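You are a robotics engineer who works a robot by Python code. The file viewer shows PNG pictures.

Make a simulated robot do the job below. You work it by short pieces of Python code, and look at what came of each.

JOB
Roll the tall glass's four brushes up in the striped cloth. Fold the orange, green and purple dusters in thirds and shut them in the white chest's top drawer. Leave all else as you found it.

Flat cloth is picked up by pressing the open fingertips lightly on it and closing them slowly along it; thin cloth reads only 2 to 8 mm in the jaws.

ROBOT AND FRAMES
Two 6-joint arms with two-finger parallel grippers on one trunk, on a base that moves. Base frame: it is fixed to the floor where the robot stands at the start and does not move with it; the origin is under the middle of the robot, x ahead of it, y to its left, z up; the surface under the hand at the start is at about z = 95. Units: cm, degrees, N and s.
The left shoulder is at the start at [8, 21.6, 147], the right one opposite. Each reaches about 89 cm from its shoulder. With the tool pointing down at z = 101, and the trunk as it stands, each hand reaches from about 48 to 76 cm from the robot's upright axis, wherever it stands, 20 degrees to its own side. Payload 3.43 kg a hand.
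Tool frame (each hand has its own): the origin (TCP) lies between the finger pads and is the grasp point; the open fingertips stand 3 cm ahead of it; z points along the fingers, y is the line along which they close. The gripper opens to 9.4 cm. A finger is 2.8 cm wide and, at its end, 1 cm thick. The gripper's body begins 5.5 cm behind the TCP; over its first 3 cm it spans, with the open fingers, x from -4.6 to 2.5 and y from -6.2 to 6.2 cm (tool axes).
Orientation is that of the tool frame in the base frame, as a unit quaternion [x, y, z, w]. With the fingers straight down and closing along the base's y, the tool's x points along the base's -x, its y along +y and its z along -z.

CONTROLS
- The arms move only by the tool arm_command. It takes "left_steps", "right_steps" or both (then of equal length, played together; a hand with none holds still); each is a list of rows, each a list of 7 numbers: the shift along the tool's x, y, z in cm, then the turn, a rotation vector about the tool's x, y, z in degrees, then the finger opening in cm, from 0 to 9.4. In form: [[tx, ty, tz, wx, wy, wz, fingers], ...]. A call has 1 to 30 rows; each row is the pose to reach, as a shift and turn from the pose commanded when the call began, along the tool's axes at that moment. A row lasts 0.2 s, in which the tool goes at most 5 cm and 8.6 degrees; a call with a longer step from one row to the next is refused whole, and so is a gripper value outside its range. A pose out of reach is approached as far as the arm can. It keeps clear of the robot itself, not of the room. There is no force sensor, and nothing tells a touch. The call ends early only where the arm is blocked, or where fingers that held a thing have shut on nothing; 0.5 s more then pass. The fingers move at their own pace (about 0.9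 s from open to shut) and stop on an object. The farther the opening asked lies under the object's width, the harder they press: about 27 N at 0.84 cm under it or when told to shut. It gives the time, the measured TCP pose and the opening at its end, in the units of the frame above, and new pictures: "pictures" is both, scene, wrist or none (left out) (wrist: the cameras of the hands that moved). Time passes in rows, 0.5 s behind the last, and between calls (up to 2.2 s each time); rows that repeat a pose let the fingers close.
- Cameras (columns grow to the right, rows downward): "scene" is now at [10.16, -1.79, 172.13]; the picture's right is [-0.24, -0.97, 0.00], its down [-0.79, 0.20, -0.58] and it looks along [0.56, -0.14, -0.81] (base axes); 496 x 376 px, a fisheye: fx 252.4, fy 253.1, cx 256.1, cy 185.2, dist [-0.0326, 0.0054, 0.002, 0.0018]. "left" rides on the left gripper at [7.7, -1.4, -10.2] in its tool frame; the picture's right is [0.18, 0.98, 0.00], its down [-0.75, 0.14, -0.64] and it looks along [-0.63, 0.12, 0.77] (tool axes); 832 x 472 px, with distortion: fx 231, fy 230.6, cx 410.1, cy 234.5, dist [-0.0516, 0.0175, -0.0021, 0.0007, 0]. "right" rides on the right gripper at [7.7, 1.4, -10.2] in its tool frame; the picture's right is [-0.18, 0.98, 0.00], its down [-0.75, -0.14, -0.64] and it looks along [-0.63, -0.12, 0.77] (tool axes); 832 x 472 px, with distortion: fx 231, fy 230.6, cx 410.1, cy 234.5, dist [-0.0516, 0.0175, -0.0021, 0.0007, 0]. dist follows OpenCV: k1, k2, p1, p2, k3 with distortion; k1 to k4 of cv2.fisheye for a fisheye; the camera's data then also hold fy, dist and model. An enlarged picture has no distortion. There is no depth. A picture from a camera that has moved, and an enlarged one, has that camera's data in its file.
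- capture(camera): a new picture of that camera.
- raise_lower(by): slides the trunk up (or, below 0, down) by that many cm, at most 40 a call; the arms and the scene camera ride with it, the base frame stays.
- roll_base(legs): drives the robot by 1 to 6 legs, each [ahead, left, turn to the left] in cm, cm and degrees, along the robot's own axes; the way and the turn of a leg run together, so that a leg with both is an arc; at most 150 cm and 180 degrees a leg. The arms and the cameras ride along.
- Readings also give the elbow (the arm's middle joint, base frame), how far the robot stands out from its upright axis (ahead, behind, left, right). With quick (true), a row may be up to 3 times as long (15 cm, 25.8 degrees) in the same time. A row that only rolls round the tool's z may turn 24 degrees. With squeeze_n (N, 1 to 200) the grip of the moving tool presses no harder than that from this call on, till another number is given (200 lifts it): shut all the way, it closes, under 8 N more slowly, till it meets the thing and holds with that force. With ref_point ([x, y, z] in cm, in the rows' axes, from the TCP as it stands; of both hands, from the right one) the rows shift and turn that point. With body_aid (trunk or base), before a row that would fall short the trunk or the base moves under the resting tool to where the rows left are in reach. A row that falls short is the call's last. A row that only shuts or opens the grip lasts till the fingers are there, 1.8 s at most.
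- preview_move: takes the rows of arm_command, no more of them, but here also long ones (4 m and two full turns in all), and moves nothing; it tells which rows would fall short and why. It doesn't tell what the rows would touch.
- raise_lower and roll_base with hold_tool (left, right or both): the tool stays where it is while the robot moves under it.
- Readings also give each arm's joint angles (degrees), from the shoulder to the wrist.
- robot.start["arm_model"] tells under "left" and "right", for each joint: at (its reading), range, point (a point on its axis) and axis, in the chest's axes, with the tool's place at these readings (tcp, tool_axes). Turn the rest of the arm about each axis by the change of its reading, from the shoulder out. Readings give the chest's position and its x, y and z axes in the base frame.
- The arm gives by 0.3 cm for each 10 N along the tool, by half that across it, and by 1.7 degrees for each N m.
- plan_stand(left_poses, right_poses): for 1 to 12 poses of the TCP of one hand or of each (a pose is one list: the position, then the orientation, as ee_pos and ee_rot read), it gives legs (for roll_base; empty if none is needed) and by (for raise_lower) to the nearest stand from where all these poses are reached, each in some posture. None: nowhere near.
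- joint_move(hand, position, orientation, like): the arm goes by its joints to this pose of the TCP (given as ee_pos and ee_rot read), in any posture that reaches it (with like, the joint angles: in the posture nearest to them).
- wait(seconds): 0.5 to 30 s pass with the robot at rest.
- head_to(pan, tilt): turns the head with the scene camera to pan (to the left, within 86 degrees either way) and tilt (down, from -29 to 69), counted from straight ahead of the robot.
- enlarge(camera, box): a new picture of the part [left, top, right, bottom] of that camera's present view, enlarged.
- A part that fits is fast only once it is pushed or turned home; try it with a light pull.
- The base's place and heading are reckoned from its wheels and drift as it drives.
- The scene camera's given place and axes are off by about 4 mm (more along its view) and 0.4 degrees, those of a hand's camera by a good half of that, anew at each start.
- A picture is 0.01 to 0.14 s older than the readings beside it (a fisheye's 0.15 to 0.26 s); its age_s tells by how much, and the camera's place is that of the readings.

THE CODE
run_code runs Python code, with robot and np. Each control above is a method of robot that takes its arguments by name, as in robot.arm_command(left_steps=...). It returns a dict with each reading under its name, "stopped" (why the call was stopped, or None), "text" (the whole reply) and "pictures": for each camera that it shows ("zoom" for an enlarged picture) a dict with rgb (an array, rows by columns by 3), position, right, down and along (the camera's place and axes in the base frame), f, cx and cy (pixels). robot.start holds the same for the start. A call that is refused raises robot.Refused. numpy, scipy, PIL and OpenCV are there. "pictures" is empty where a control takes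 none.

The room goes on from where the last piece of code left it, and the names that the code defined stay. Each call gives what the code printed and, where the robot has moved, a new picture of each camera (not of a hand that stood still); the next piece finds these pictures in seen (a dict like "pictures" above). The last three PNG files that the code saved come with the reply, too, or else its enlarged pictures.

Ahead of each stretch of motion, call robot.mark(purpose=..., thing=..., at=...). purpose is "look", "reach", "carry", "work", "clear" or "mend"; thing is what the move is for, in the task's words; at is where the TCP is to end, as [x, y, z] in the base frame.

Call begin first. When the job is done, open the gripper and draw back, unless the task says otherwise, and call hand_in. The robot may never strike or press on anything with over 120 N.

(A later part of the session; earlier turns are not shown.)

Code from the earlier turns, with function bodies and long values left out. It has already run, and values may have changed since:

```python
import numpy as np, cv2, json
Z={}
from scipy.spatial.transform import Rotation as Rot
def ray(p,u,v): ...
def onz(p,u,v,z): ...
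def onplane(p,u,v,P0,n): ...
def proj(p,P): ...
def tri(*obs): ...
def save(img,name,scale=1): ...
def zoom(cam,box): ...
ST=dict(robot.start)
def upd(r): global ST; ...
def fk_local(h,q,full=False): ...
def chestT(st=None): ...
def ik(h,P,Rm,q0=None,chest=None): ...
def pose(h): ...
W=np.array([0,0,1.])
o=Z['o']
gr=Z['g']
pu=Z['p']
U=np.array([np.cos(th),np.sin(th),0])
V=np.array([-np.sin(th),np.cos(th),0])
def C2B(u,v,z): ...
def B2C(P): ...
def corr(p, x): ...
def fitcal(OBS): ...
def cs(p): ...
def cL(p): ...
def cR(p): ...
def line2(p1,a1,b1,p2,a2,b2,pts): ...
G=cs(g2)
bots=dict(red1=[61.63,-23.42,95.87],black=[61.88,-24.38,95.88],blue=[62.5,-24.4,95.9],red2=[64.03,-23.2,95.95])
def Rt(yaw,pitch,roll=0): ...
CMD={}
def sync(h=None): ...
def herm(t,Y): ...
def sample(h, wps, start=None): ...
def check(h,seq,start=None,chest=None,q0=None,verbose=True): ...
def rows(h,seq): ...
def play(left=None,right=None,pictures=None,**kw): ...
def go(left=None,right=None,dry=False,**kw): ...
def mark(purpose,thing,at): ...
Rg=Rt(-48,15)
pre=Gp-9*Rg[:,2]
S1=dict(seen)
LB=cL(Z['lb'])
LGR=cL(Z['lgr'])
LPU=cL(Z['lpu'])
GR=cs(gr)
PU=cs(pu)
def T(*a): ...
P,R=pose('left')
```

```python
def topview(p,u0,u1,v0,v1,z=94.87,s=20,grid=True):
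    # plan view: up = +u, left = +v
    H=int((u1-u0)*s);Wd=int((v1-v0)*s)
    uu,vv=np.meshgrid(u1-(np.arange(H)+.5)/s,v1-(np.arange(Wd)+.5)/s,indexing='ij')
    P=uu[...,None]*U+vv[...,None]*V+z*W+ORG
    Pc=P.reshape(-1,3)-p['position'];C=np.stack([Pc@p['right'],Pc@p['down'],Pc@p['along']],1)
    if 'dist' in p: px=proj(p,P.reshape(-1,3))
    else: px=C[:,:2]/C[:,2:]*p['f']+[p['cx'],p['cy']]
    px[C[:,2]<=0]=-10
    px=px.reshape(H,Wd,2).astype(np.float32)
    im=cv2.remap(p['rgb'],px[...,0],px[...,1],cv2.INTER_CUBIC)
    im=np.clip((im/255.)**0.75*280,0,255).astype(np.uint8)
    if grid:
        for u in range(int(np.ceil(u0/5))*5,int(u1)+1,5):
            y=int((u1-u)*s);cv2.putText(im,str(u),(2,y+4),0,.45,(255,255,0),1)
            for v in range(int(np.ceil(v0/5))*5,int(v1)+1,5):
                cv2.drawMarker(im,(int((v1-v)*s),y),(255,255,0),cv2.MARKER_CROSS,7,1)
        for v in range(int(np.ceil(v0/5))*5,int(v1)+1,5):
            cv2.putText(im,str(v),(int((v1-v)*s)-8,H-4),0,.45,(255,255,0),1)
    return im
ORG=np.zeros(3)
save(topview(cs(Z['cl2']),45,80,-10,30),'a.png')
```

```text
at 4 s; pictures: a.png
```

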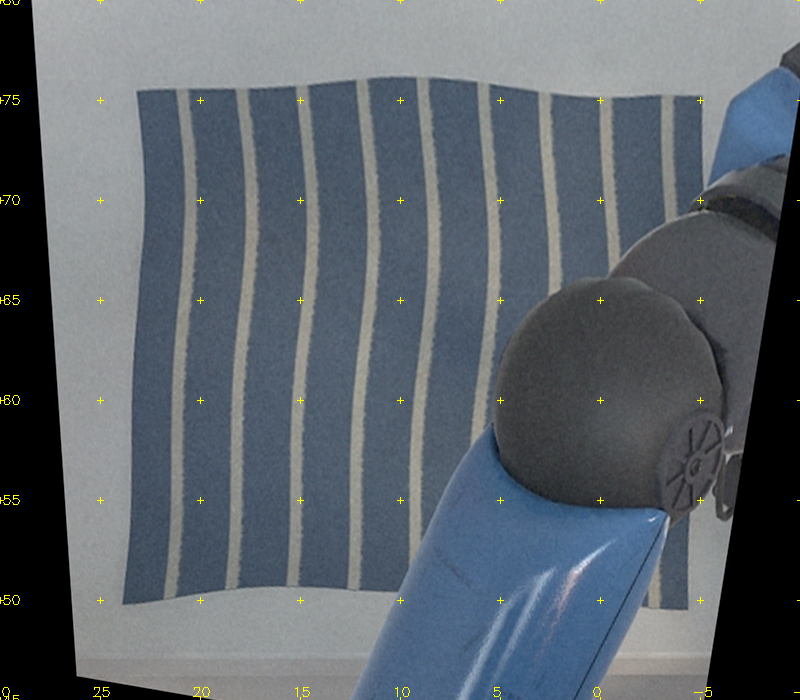

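```python
d_=np.array([np.cos(np.radians(-48)),np.sin(np.radians(-48)),0]);y_=np.cross(W,d_)
print('rim',[onplane(LB,*q,[63,-23.7,0],d_) for q in [(396,68),(627,112)]])
Gp=59.9*d_+29.25*y_+112.7*W
mark('reach','four brushes',Gp)
r=go(left=[(7,Gp,Rg,4.5),(6,None,None,0),(2,None,None,0)],squeeze_n=20)
Z['t']=zoom('left',[300,0,540,300])
```

```text
rim [array([ 60.68, -25.79, 110.  ]), array([ 65.58, -21.37, 109.94])]
left at [ 61.84 -24.91 112.73] uvz [ 63.39 -20.65 112.73] err [0.02 0.03 0.03] rot err [ 0.33 -0.02 -0.11] grip 1.15
at 9 s; pictures: scene, left, 024_zoom.png
```

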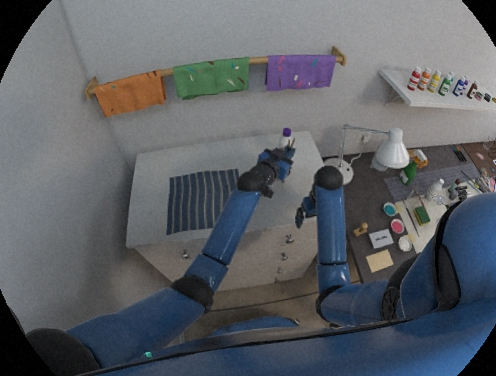

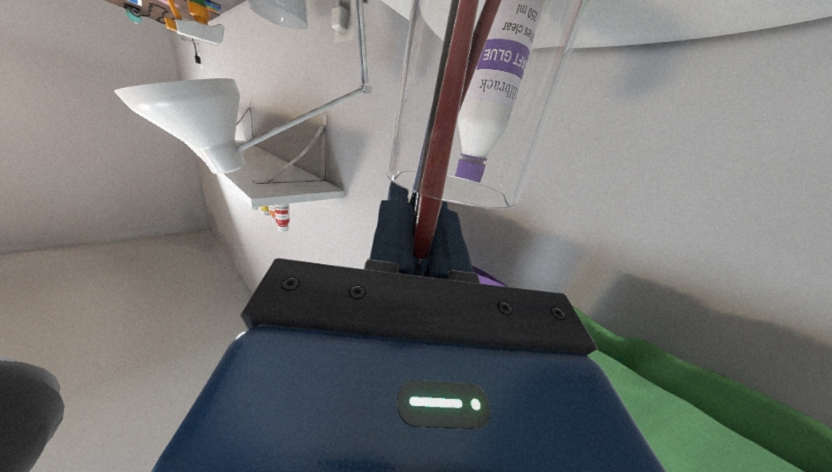

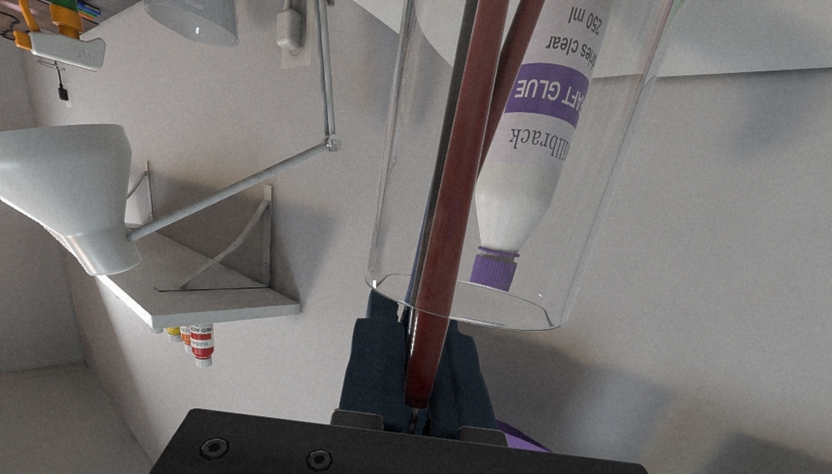

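```python
r=upd(robot.capture(camera='right'));save(r['pictures']['right']['rgb'],'r.png')
a=zoom('scene',[262,128,312,190]);save(a['rgb'],'a.png',2)
b=zoom('left',[370,160,490,280]);save(np.clip((b['rgb']/255.)**.55*280,0,255),'b.png')
print(ST['left_grip_width'])
```

```text
1.15
at 9 s; pictures: r.png, a.png, b.png
```

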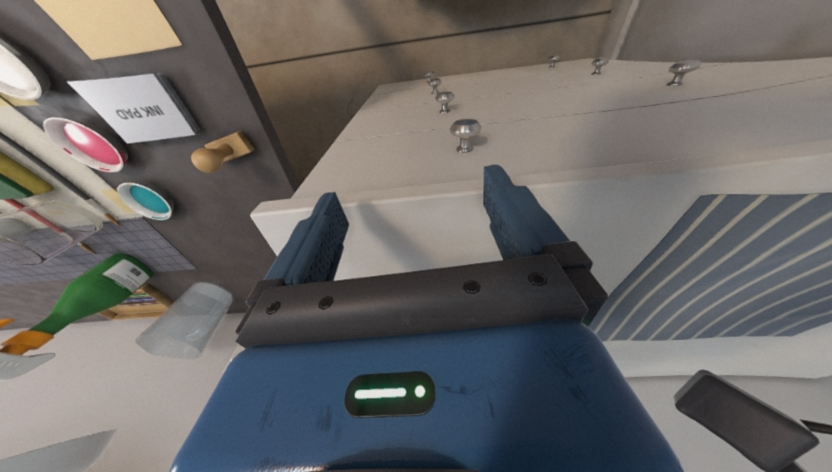

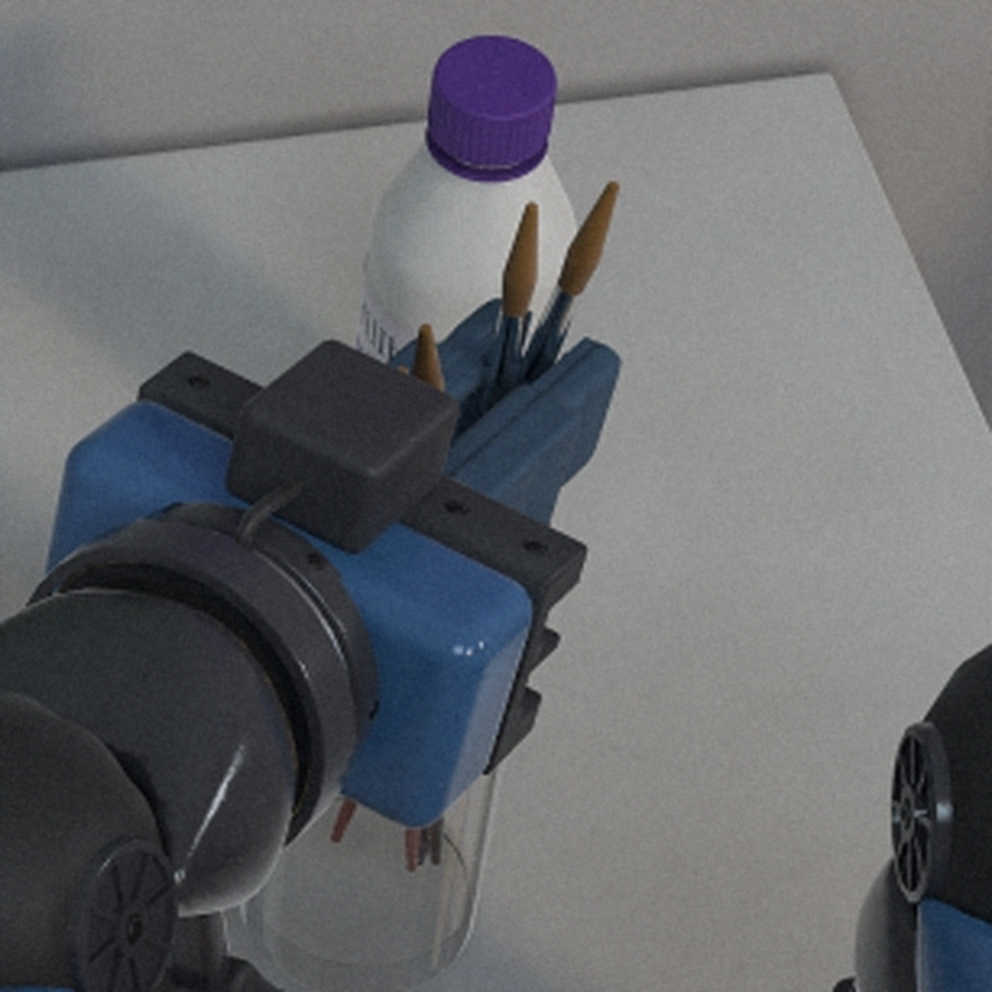

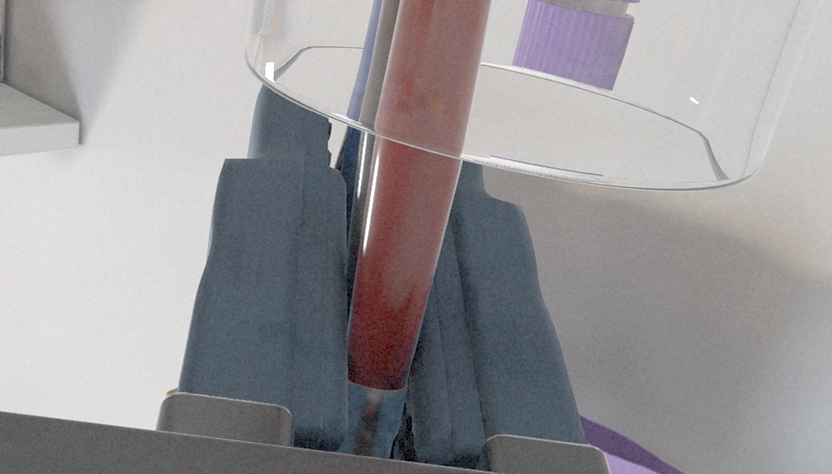

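```python
mark('carry','brushes',Gp+[0,0,16])
r=go(left=[(10,Gp+[0,0,16],None,0)])
a=zoom('scene',[255,100,335,190]);save(a['rgb'],'a.png',2)
```

```text
left at [ 61.84 -24.95 128.72] uvz [ 63.39 -20.69 128.72] err [ 0.02 -0.01  0.02] rot err [ 0.25  0.2  -0.09] grip 1.15
at 11 s; pictures: scene, left, a.png
```

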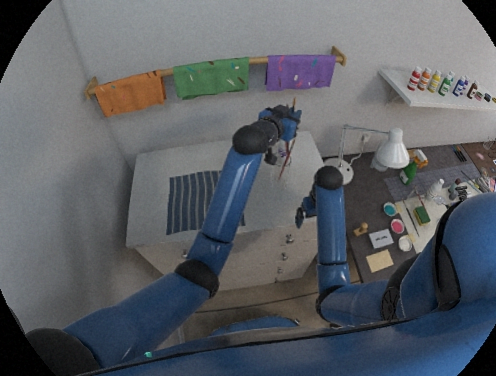

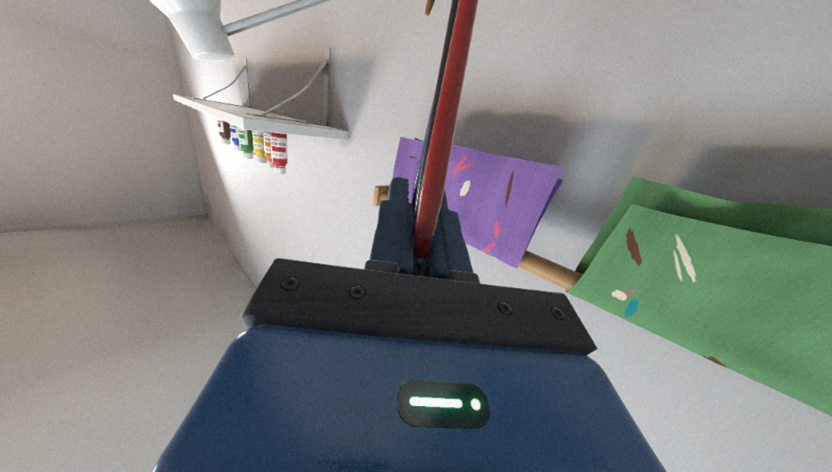

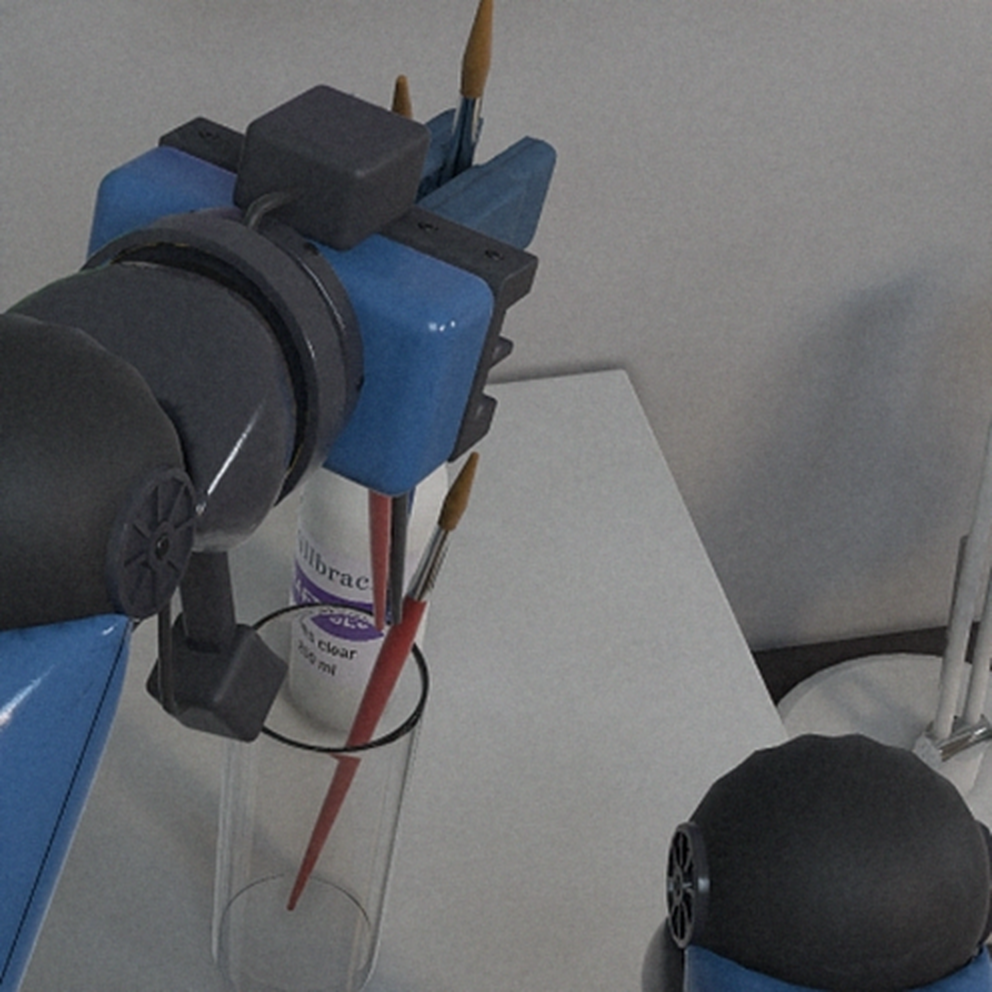

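```python
YL=-93.9
Pp=C2B(57.8,4.6,98.25);Rp=Rt(YL,95)
mark('carry','brushes',Pp)
w=[(7,C2B(60,-10,126),Rt(-62,45),0),(10,C2B(57.8,3.5,108),Rt(-90,90),0),(7,Pp,Rp,0)]
go(left=w,dry=True)
r=go(left=w)
```

```text
left n 24 step 2.7 cm 6.6 deg, ik err 0.64, joint step 8 
   qmin [ -38.   33.    0.   64.   -5. -115.  -70.] qmax [-23.  39.   0.  98.  24. -53. -11.] end [-24.  33.   0.  64.  -5. -99. -70.] 
   elbow end [ 29.  12. 119.] min z elbow/wrist 119.0 119.0
BAD left 2.681802132678403 6.580147660779761 0.6435684285970499
BAD left 2.681802132678403 6.580147660779761 0.6435684285970499
at 11 s; pictures: none, as the robot has not moved
```

```python
w=[(7,C2B(61,-10,124),Rt(-62,42),0),(9,C2B(58.3,3.5,107),Rt(-88,82),0),(7,Pp,Rp,0)]
go(left=w,dry=True)
r=go(left=w)
a=zoom('scene',[160,155,250,245]);save(topview(cs(a),45,80,-10,30),'a.png')
```

```text
left n 23 step 2.9 cm 6.2 deg, ik err 0.00, joint step 7 
   qmin [ -38.   33.    0.   64.   -5. -110.  -70.] qmax [-20.  36.   0.  97.  26. -52. -11.] end [-24.  33.   0.  64.  -5. -99. -70.] 
   elbow end [ 29.  12. 119.] min z elbow/wrist 119.0 119.0
left at [57.97  0.63 98.44] uvz [57.79  4.57 98.44] err [-0.01 -0.03  0.19] rot err [-0.3   0.02  0.01] grip 1.15
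at 16 s; pictures: scene, left, a.png
```

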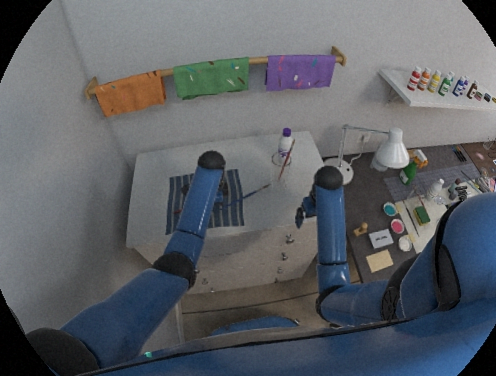

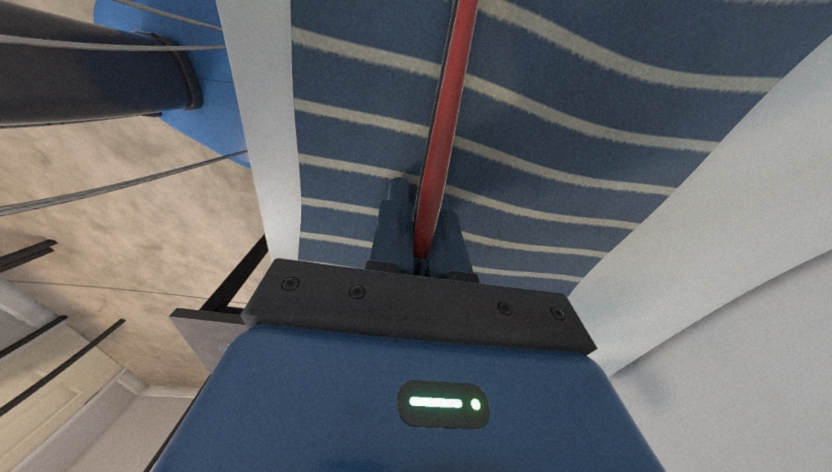

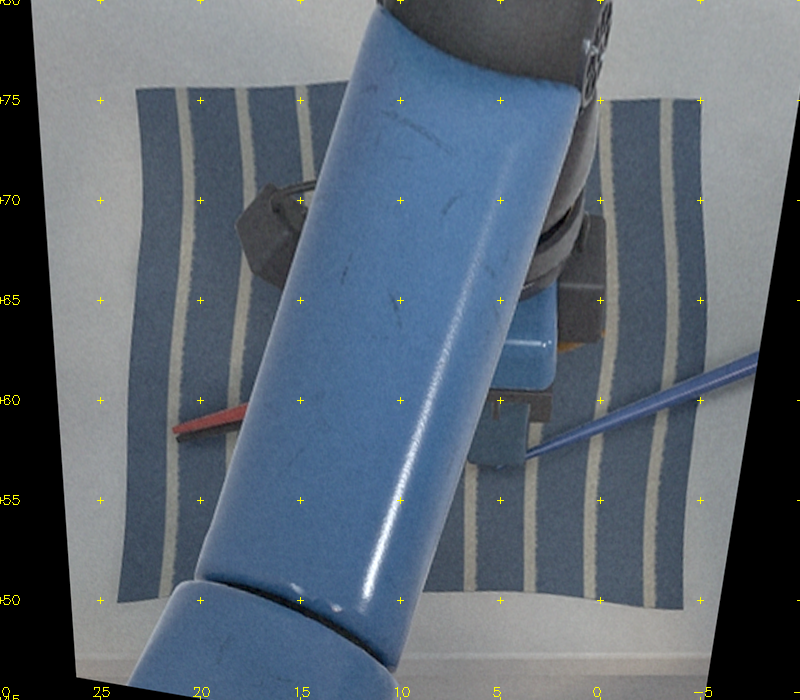

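```python
a=zoom('scene',[210,130,310,230]);save(a['rgb'],'a.png',2)
save(topview(cs(a),48,75,-30,10,z=95.2),'b.png')
b=zoom('left',[340,120,500,280]);save(np.clip((b['rgb']/255.)**.55*280,0,255),'c.png')
```

```text
at 16 s; pictures: a.png, b.png, c.png
```

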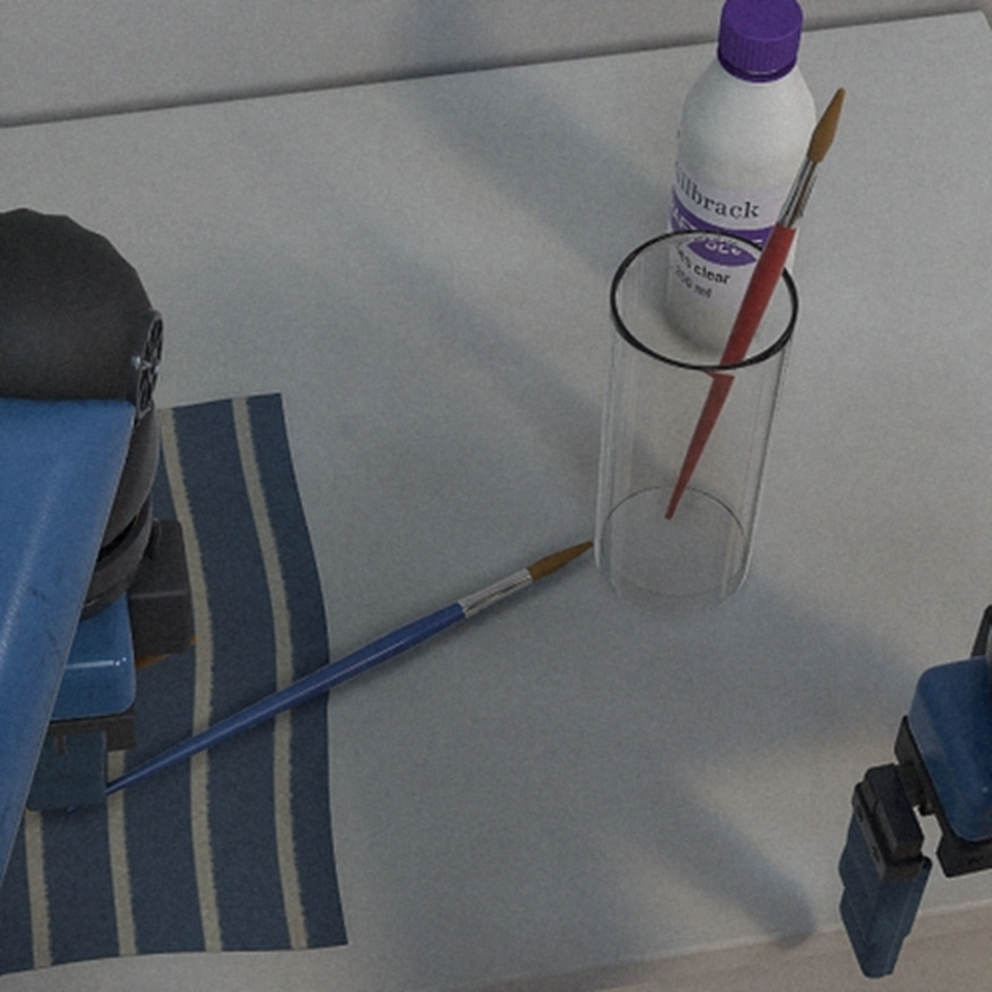

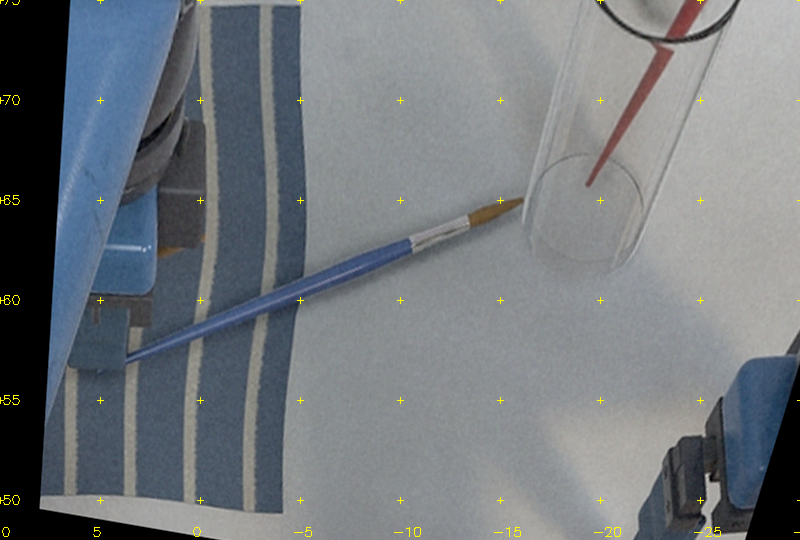

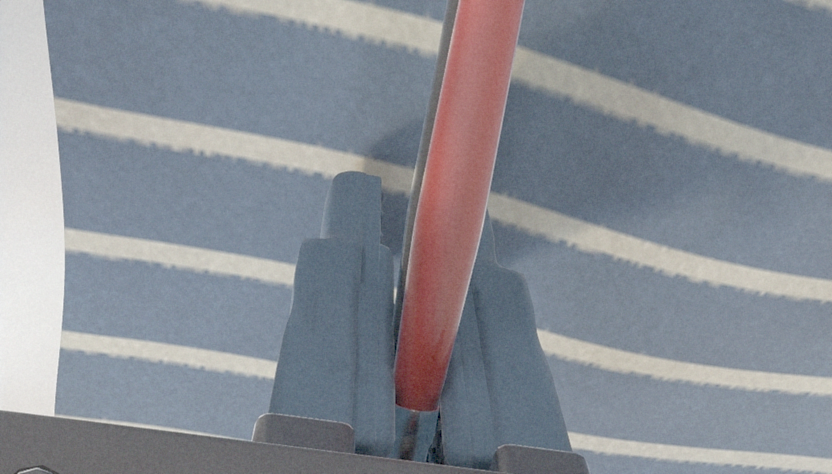

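```python
P1=C2B(60.1,4.6,98.2)
mark('carry','brushes',P1)
r=go(left=[(2,C2B(58.2,4.6,99.1),None,0),(3,C2B(60.1,4.6,98.9),Rt(YL,93),0),(2,P1,None,0),(1,None,None,1.6),(3,None,None,1.7),(3,None,None,2.4)])
b=zoom('left',[290,20,570,300]);save(np.clip((b['rgb']/255.)**.55*280,0,255),'c.png')
a=zoom('scene',[160,145,290,245]);save(topview(cs(a),48,75,-20,26,z=95.2),'a.png')
```

```text
left at [60.26  0.51 98.18] uvz [60.09  4.61 98.18] err [-0.01  0.01 -0.02] rot err [0.08 0.1  0.09] grip 2.41
at 20 s; pictures: scene, left, c.png, a.png
```

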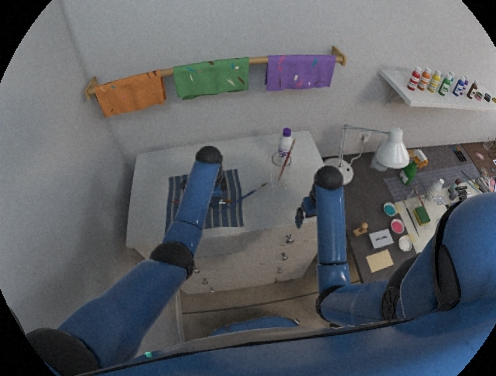

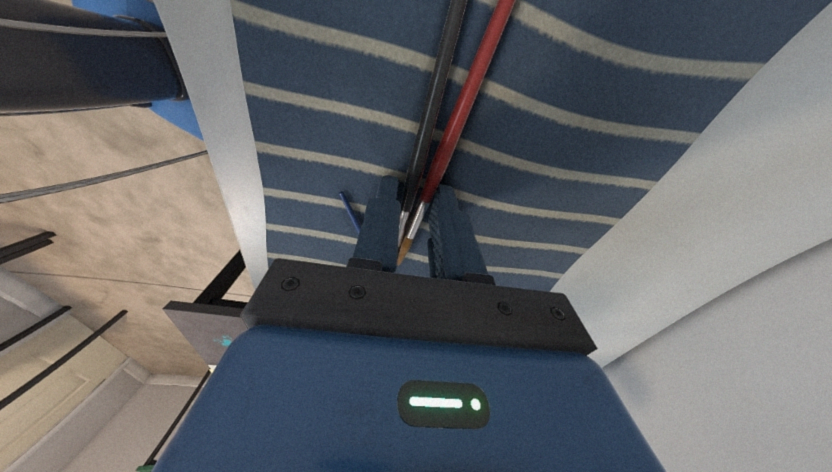

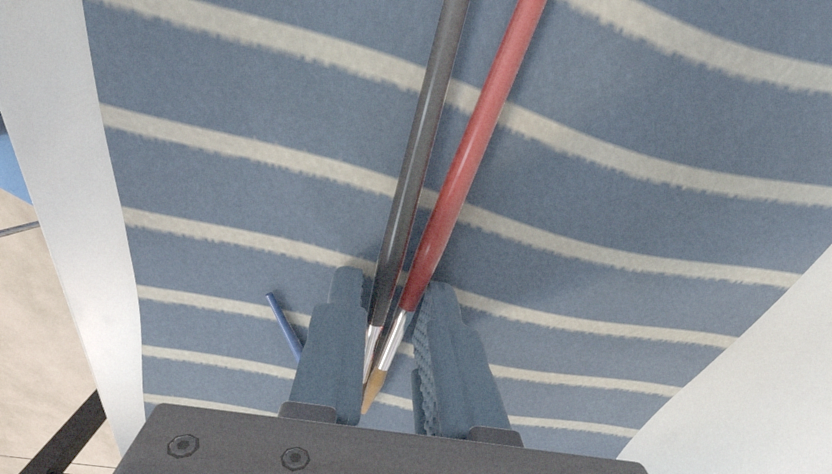

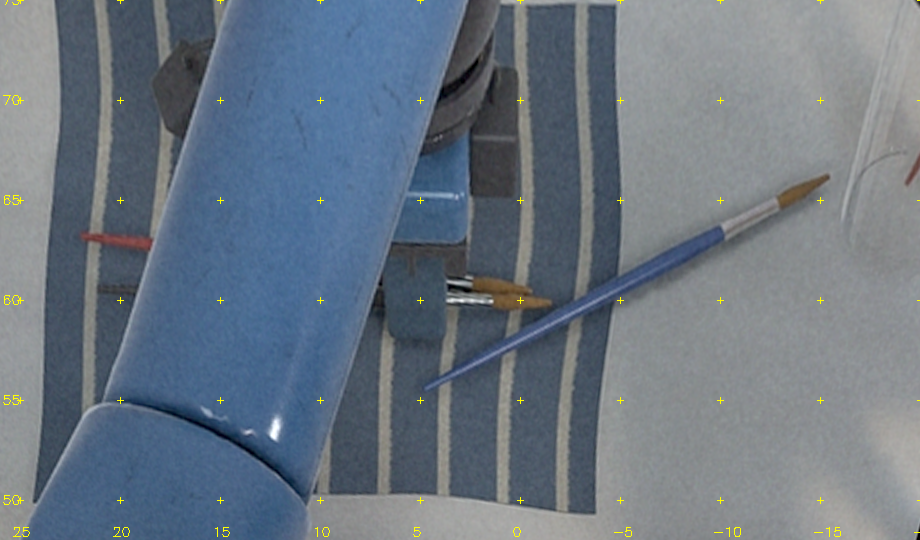

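```python
Pb=C2B(62.1,-7.7,97.95);Rb=Rt(-66,90)
mark('mend','blue brush',Pb)
r=go(left=[(3,C2B(60.2,4.2,101.2),None,2.6),(6,Pb+[0,0,2.8],Rb,2.8),(4,Pb,None,2.8),(4,None,None,0),(2,None,None,0)])
```

```text
BAD left 2.8693802184143316 6.780642453566201 0.5935465690586319
at 20 s; pictures: none, as the robot has not moved
```

```python
Rb=Rt(-66,78);tip=C2B(62.1,-7.7,95.08);Pb=tip-3*Rb[:,2]
mark('mend','blue brush',Pb)
r=go(left=[(3,C2B(60.2,4.2,101.2),None,2.6),(6,Pb+[0,0,2.8],Rb,2.8),(4,Pb,None,2.8),(4,None,None,0),(2,None,None,0)])
```

```text
left at [ 61.15 -11.36  98.22] uvz [61.78 -7.17 98.22] err [-0.03 -0.02  0.21] rot err [-0.02 -0.03 -0.04] grip 0.78
at 25 s; pictures: scene, left
```

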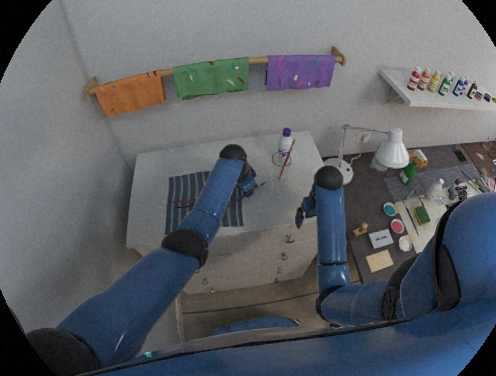

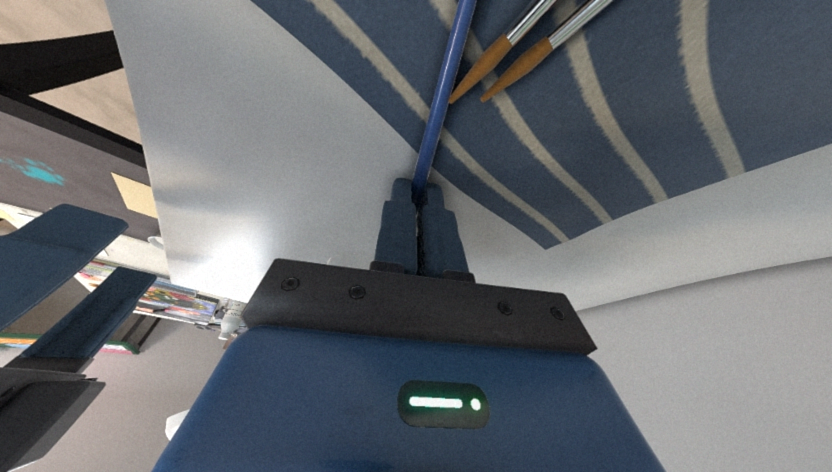

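```python
Rb2=Rt(YL,78);tip=C2B(58.0,7.0,95.5);Pb2=tip-3*Rb2[:,2]
mark('carry','blue brush',Pb2)
r=go(left=[(3,Pb+[-0.4,0.3,3],None,0),(7,Pb2+[0,0,2.5],Rb2,0),(4,Pb2,None,0),(1,None,None,1.5),(2,None,None,1.5)])
a=zoom('scene',[160,145,290,245]);save(topview(cs(a),48,75,-20,26,z=95.2),'a.png')
Z['g3']=zoom('scene',[262,128,312,190]);save(Z['g3']['rgb'],'b.png',2)
```

```text
left at [58.36  3.68 98.44] uvz [57.97  7.64 98.44] err [-0.02  0.02  0.01] rot err [-0.27  0.01  0.07] grip 1.48
at 29 s; pictures: scene, left, a.png, b.png
```

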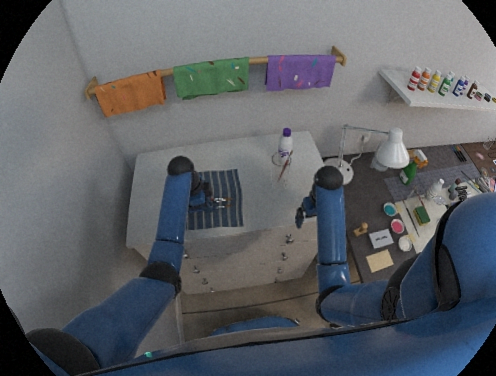

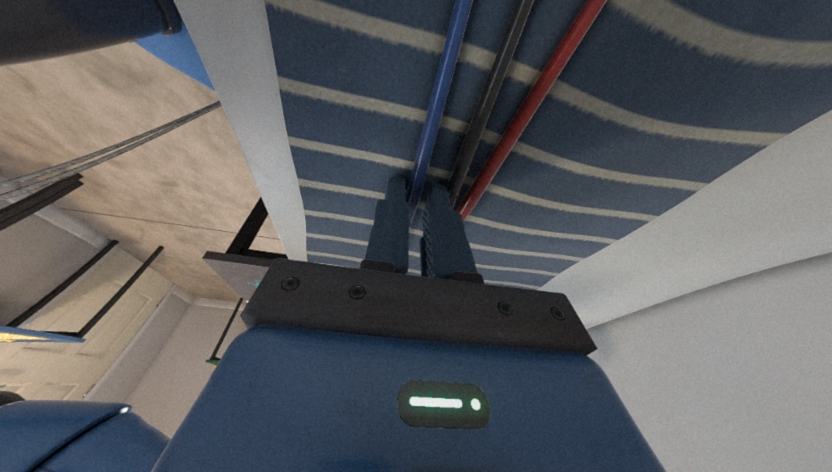

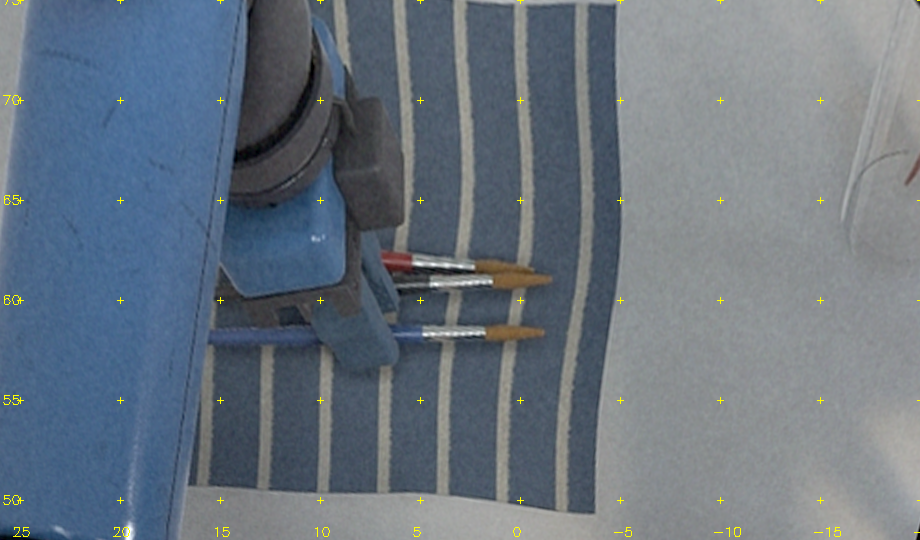

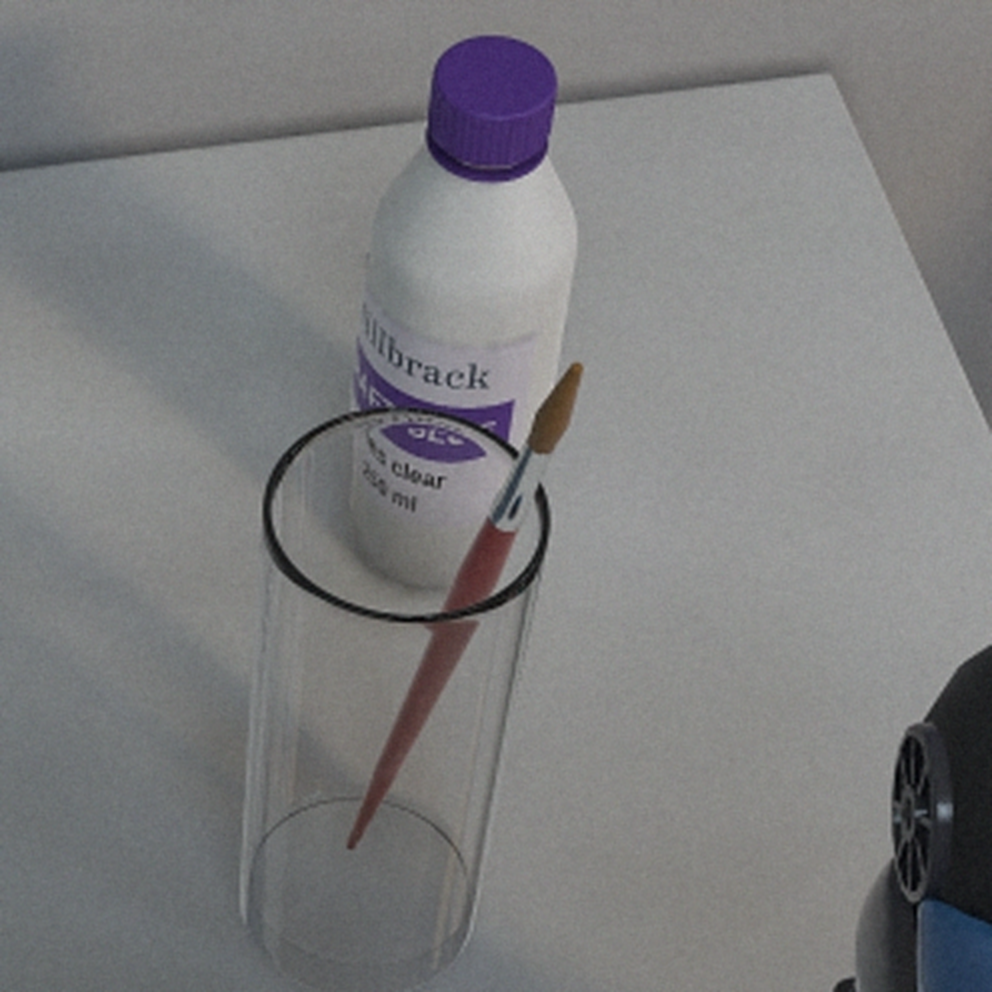

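```python
def brush_from(G,b,t,Lb=22.9):
    B=onz(G,b[0]/2,b[1]/2,95.9);o_,d=ray(G,t[0]/2,t[1]/2);w=o_-B
    t=-(w@d)-np.sqrt((w@d)**2-w@w+Lb**2);return B,o_+t*d
B,Tp=brush_from(cs(Z['g3']),(351,847),(578,364));print(B,Tp)
Pm=B+(Tp-B)*(112.8-B[2])/(Tp[2]-B[2]);print(Pm)
Rg=Rt(-48,20);pre=Pm-8.5*Rg[:,2]
mark('reach','last brush',pre)
r=go(left=[(3,C2B(58,7.8,102),None,1.6),(11,pre,Rg,4)])
Z['g4']=zoom('scene',[262,128,312,190]);Z['lb']=zoom('left',[330,95,490,255])
```

```text
[ 63.76 -23.61  95.9 ] [ 58.73 -25.19 118.19]
[ 59.95 -24.81 112.8 ]
BAD left 3.499992588356743 10.225683960411429 1.4378173572862673e-11
at 29 s; pictures: 047_zoom.png, 048_zoom.png
```

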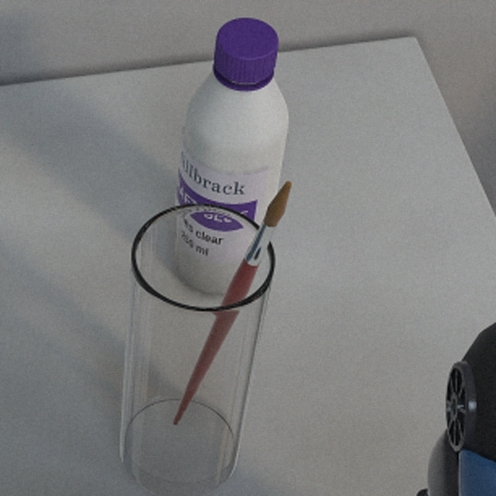

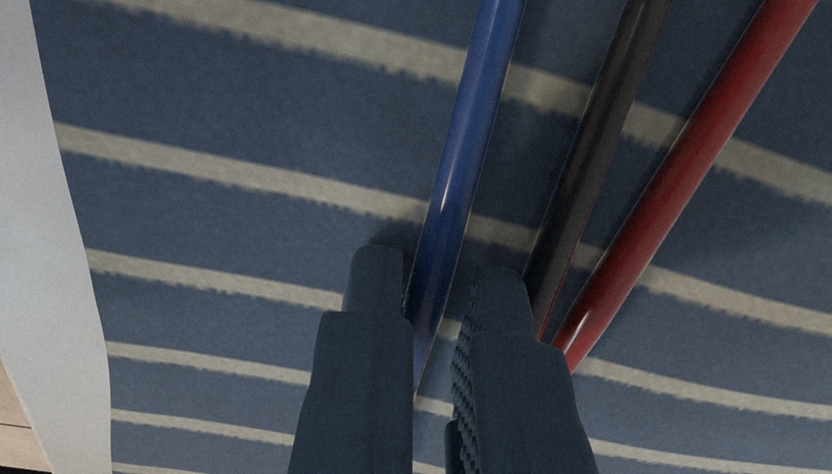

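```python
def steps(h,seq):
    P,R,_=CMD[h];ms=ma=0
    for p,r,g_ in seq:
        ms=max(ms,np.linalg.norm(p-P));ma=max(ma,np.degrees(Rot.from_matrix(R.T@r).magnitude()));P,R=p,r
    return ms,ma
def go(left=None,right=None,dry=False,tol=0.3,**kw):
    Wp={h:w for h,w in(('left',left),('right',right)) if w}
    n0=max(sum(x[0] for x in w) for w in Wp.values());n=n0
    while True:
        s={h:sample(h,[(x[0]*n/n0,)+tuple(x[1:]) for x in w]) for h,w in Wp.items()}
        m=np.max([steps(h,s[h]) for h in s],0)
        if m[0]<4.9 and m[1]<8.5:break
        n+=1
    ok=True
    for h in s:
        ms,ma,me,_,_=check(h,s[h],verbose=dry)
        if me>tol: ok=False;print('BAD',h,ms,ma,me)
    if dry or not ok:return None
    return play(**s,**kw)
r=go(left=[(3,C2B(58,7.8,102),None,1.6),(13,pre,Rg,4)])
Z['g4']=zoom('scene',[262,128,312,190]);Z['lb']=zoom('left',[330,95,490,255])
save(Z['g4']['rgb'],'a.png',2);save(Z['lb']['rgb'],'b.png')
a=zoom('scene',[160,155,250,245]);save(topview(cs(a),48,78,-8,26,z=95.2),'c.png')
```

```text
left at [ 54.6  -18.89 115.74] uvz [ 55.76 -15.13 115.74] err [-0.   -0.02  0.03] rot err [-0.09 -0.09  0.13] grip 4.0
at 33 s; pictures: scene, left, a.png, b.png, c.png
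```

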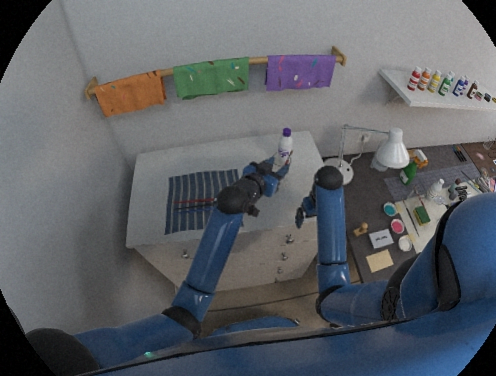

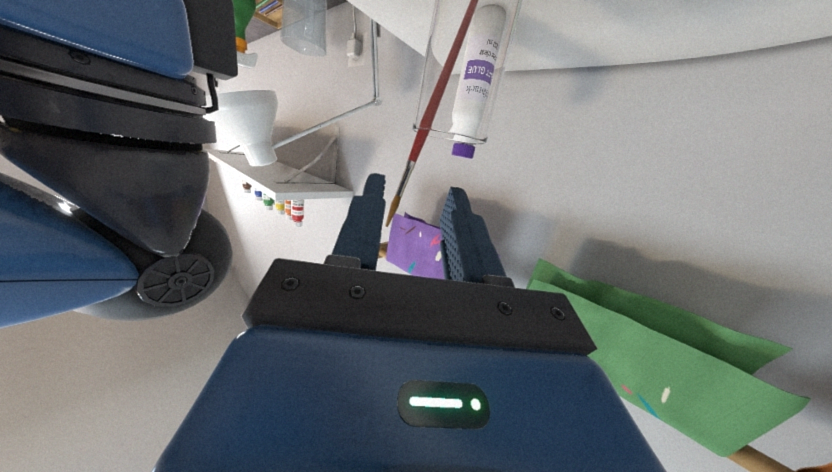

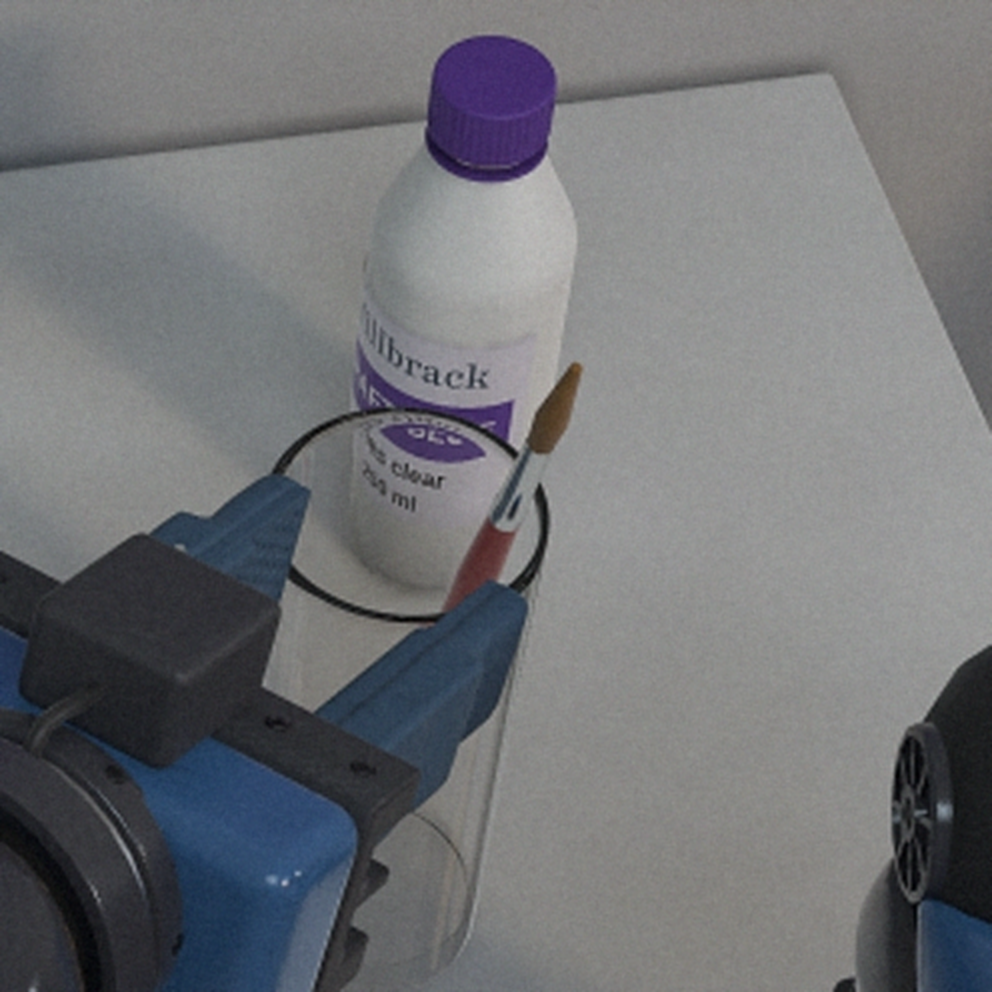

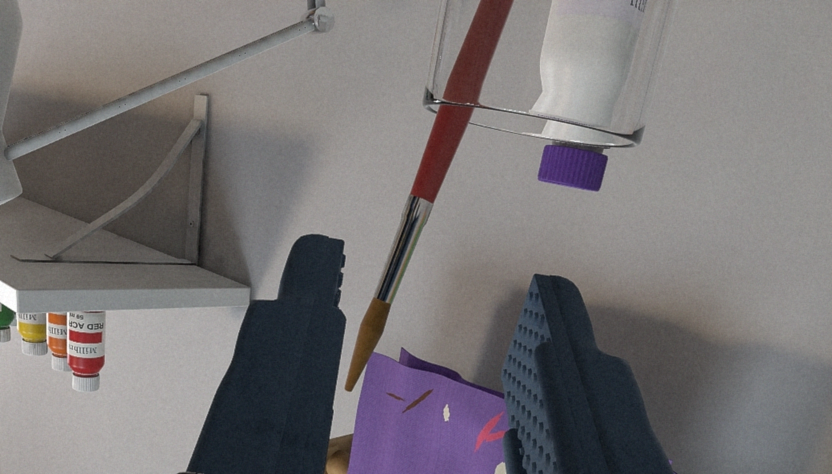

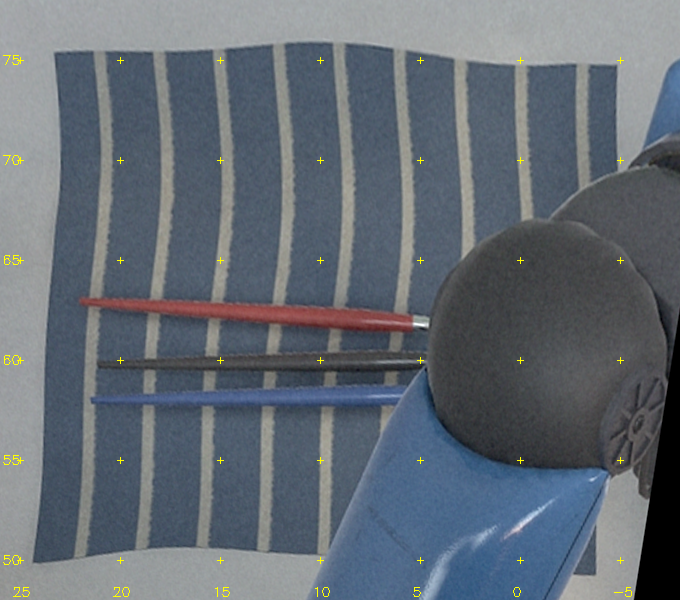

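```python
G4=cs(Z['g4']);LB=cL(Z['lb'])
Tp,e=tri((G4,578/2,364/2),(LB,348,391));F,e2=tri((G4,502/2,524/2),(LB,421,199));print(Tp,e,F,e2)
b_=(Tp-B)/np.linalg.norm(Tp-B);print(b_,np.linalg.norm(Tp-B))
z_=Rt(-48,13)[:,2];yy=np.cross(z_,-b_);yy/=np.linalg.norm(yy);Rg=np.stack([np.cross(yy,z_),yy,z_],1)
Pm=B+b_*(113.0-B[2])/b_[2];Gp=Pm-1.7*z_
print(Rg,Gp,'brush in tool',Rg.T@(B-Gp),Rg.T@(Tp-Gp))
mark('reach','last brush',Gp)
r=go(left=[(7,Gp,Rg,3.2),(4,None,None,0),(2,None,None,0)])
```

```text
[ 58.52 -25.06 118.47] [0.05, 0.05] [ 59.62 -24.46 112.65] [0.05, 0.05]
[-0.23 -0.06  0.97] 23.21057757520488
[[ 0.02  0.76  0.65]
 [ 0.31  0.62 -0.72]
 [-0.95  0.22 -0.22]] [ 58.68 -23.48 113.38] brush in tool [16.66 -0.    7.33] [-5.33  0.   -0.1 ]
left at [ 58.71 -23.46 113.36] uvz [ 60.17 -19.41 113.36] err [ 0.03  0.02 -0.02] rot err [-0.08  0.14  0.06] grip 0.67
at 36 s; pictures: scene, left
```

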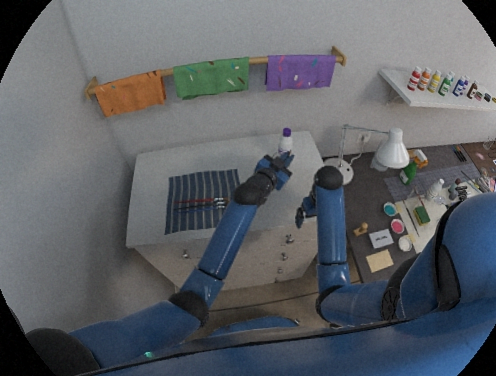

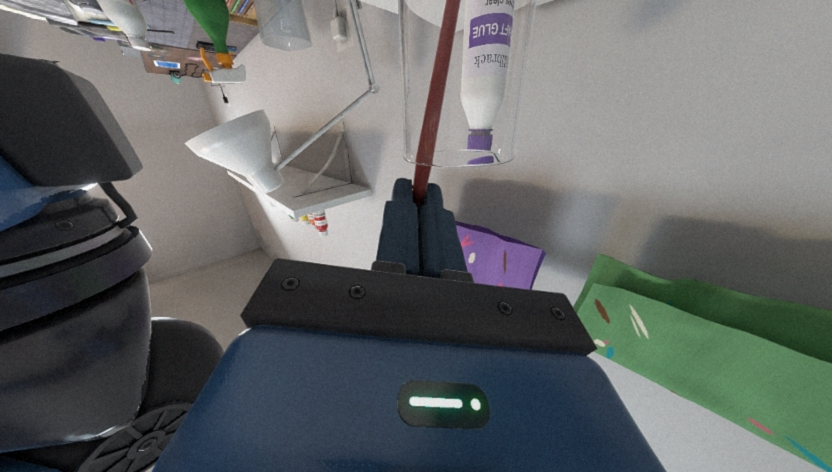

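```python
Rp=Rt(YL,106);Pp=C2B(56.4,4.0,98.55)
print('ends',B2C(Pp+Rp@[16.66,0,7.33]),B2C(Pp+Rp@[-5.33,0,-.1]))
mark('carry','last brush',Pp)
w=[(8,Gp+b_*16.5,None,0),(7,C2B(58,-8,126),Rt(-65,42),0),(9,C2B(57,2.5,107),Rt(-90,90),0),(6,Pp,Rp,0)]
go(left=w,dry=True)
```

```text
ends [56.4  22.04 96.1 ] [56.4  -1.15 97.18]
left n 30 step 3.0 cm 7.2 deg, ik err 0.00, joint step 8 
   qmin [ -43.   21.    0.   61.  -15. -115.  -67.] qmax [-21.  36.   0. 108.  30. -29. -18.] end [ -29.   34.    0.   61.  -15. -102.  -67.] 
   elbow end [ 28.  10. 119.] min z elbow/wrist 114.0 118.0
at 36 s; pictures: none, as the robot has not moved
```

```python
Pp=C2B(56.4,3.3,98.55)
w=[(8,Gp+b_*16.5,None,0),(7,C2B(58,-8,127.5),Rt(-65,42),0),(9,C2B(57,2.3,107),Rt(-90,87),0),(6,Pp,Rp,0)]
s=sample('left',w);E=np.array([p+r_@[16.66,0,7.33] for p,r_,_ in s])
print(np.c_[np.linalg.norm(E[:,:2]-[63,-23.7],axis=1),E[:,2]][4:].T)
r=go(left=w)
if r and not r['stopped']: r=go(left=[(1,None,None,1.5),(2,None,None,1.5)])
a=zoom('scene',[160,145,290,245]);save(topview(cs(a),48,75,-20,26,z=95.2),'a.png')
```

```text
[[  1.89   2.51   2.94   3.11   3.18   4.06   6.26   9.34  12.74  16.02  18.77  21.28  24.01  26.82  29.59  32.17  34.45  36.35  37.82  38.83  39.6   40.29
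   40.83  41.2   41.42  41.49]
 [106.87 109.44 111.26 111.94 111.8  111.45 111.04 110.68 110.44 110.31 110.21 109.75 108.71 107.29 105.66 103.98 102.36 100.9   99.68  98.81  98.13  97.49
   96.93  96.49  96.2   96.1 ]]
left at [56.48 -0.6  98.92] uvz [56.39  3.24 98.92] err [-0.01 -0.06  0.37] rot err [-0.06 -0.27  0.01] grip 0.67
left at [56.55 -0.61 98.93] uvz [56.46  3.24 98.93] err [ 0.06 -0.07  0.38] rot err [ 0.09 -0.26 -0.06] grip 1.48
at 44 s; pictures: scene, left, a.png
```

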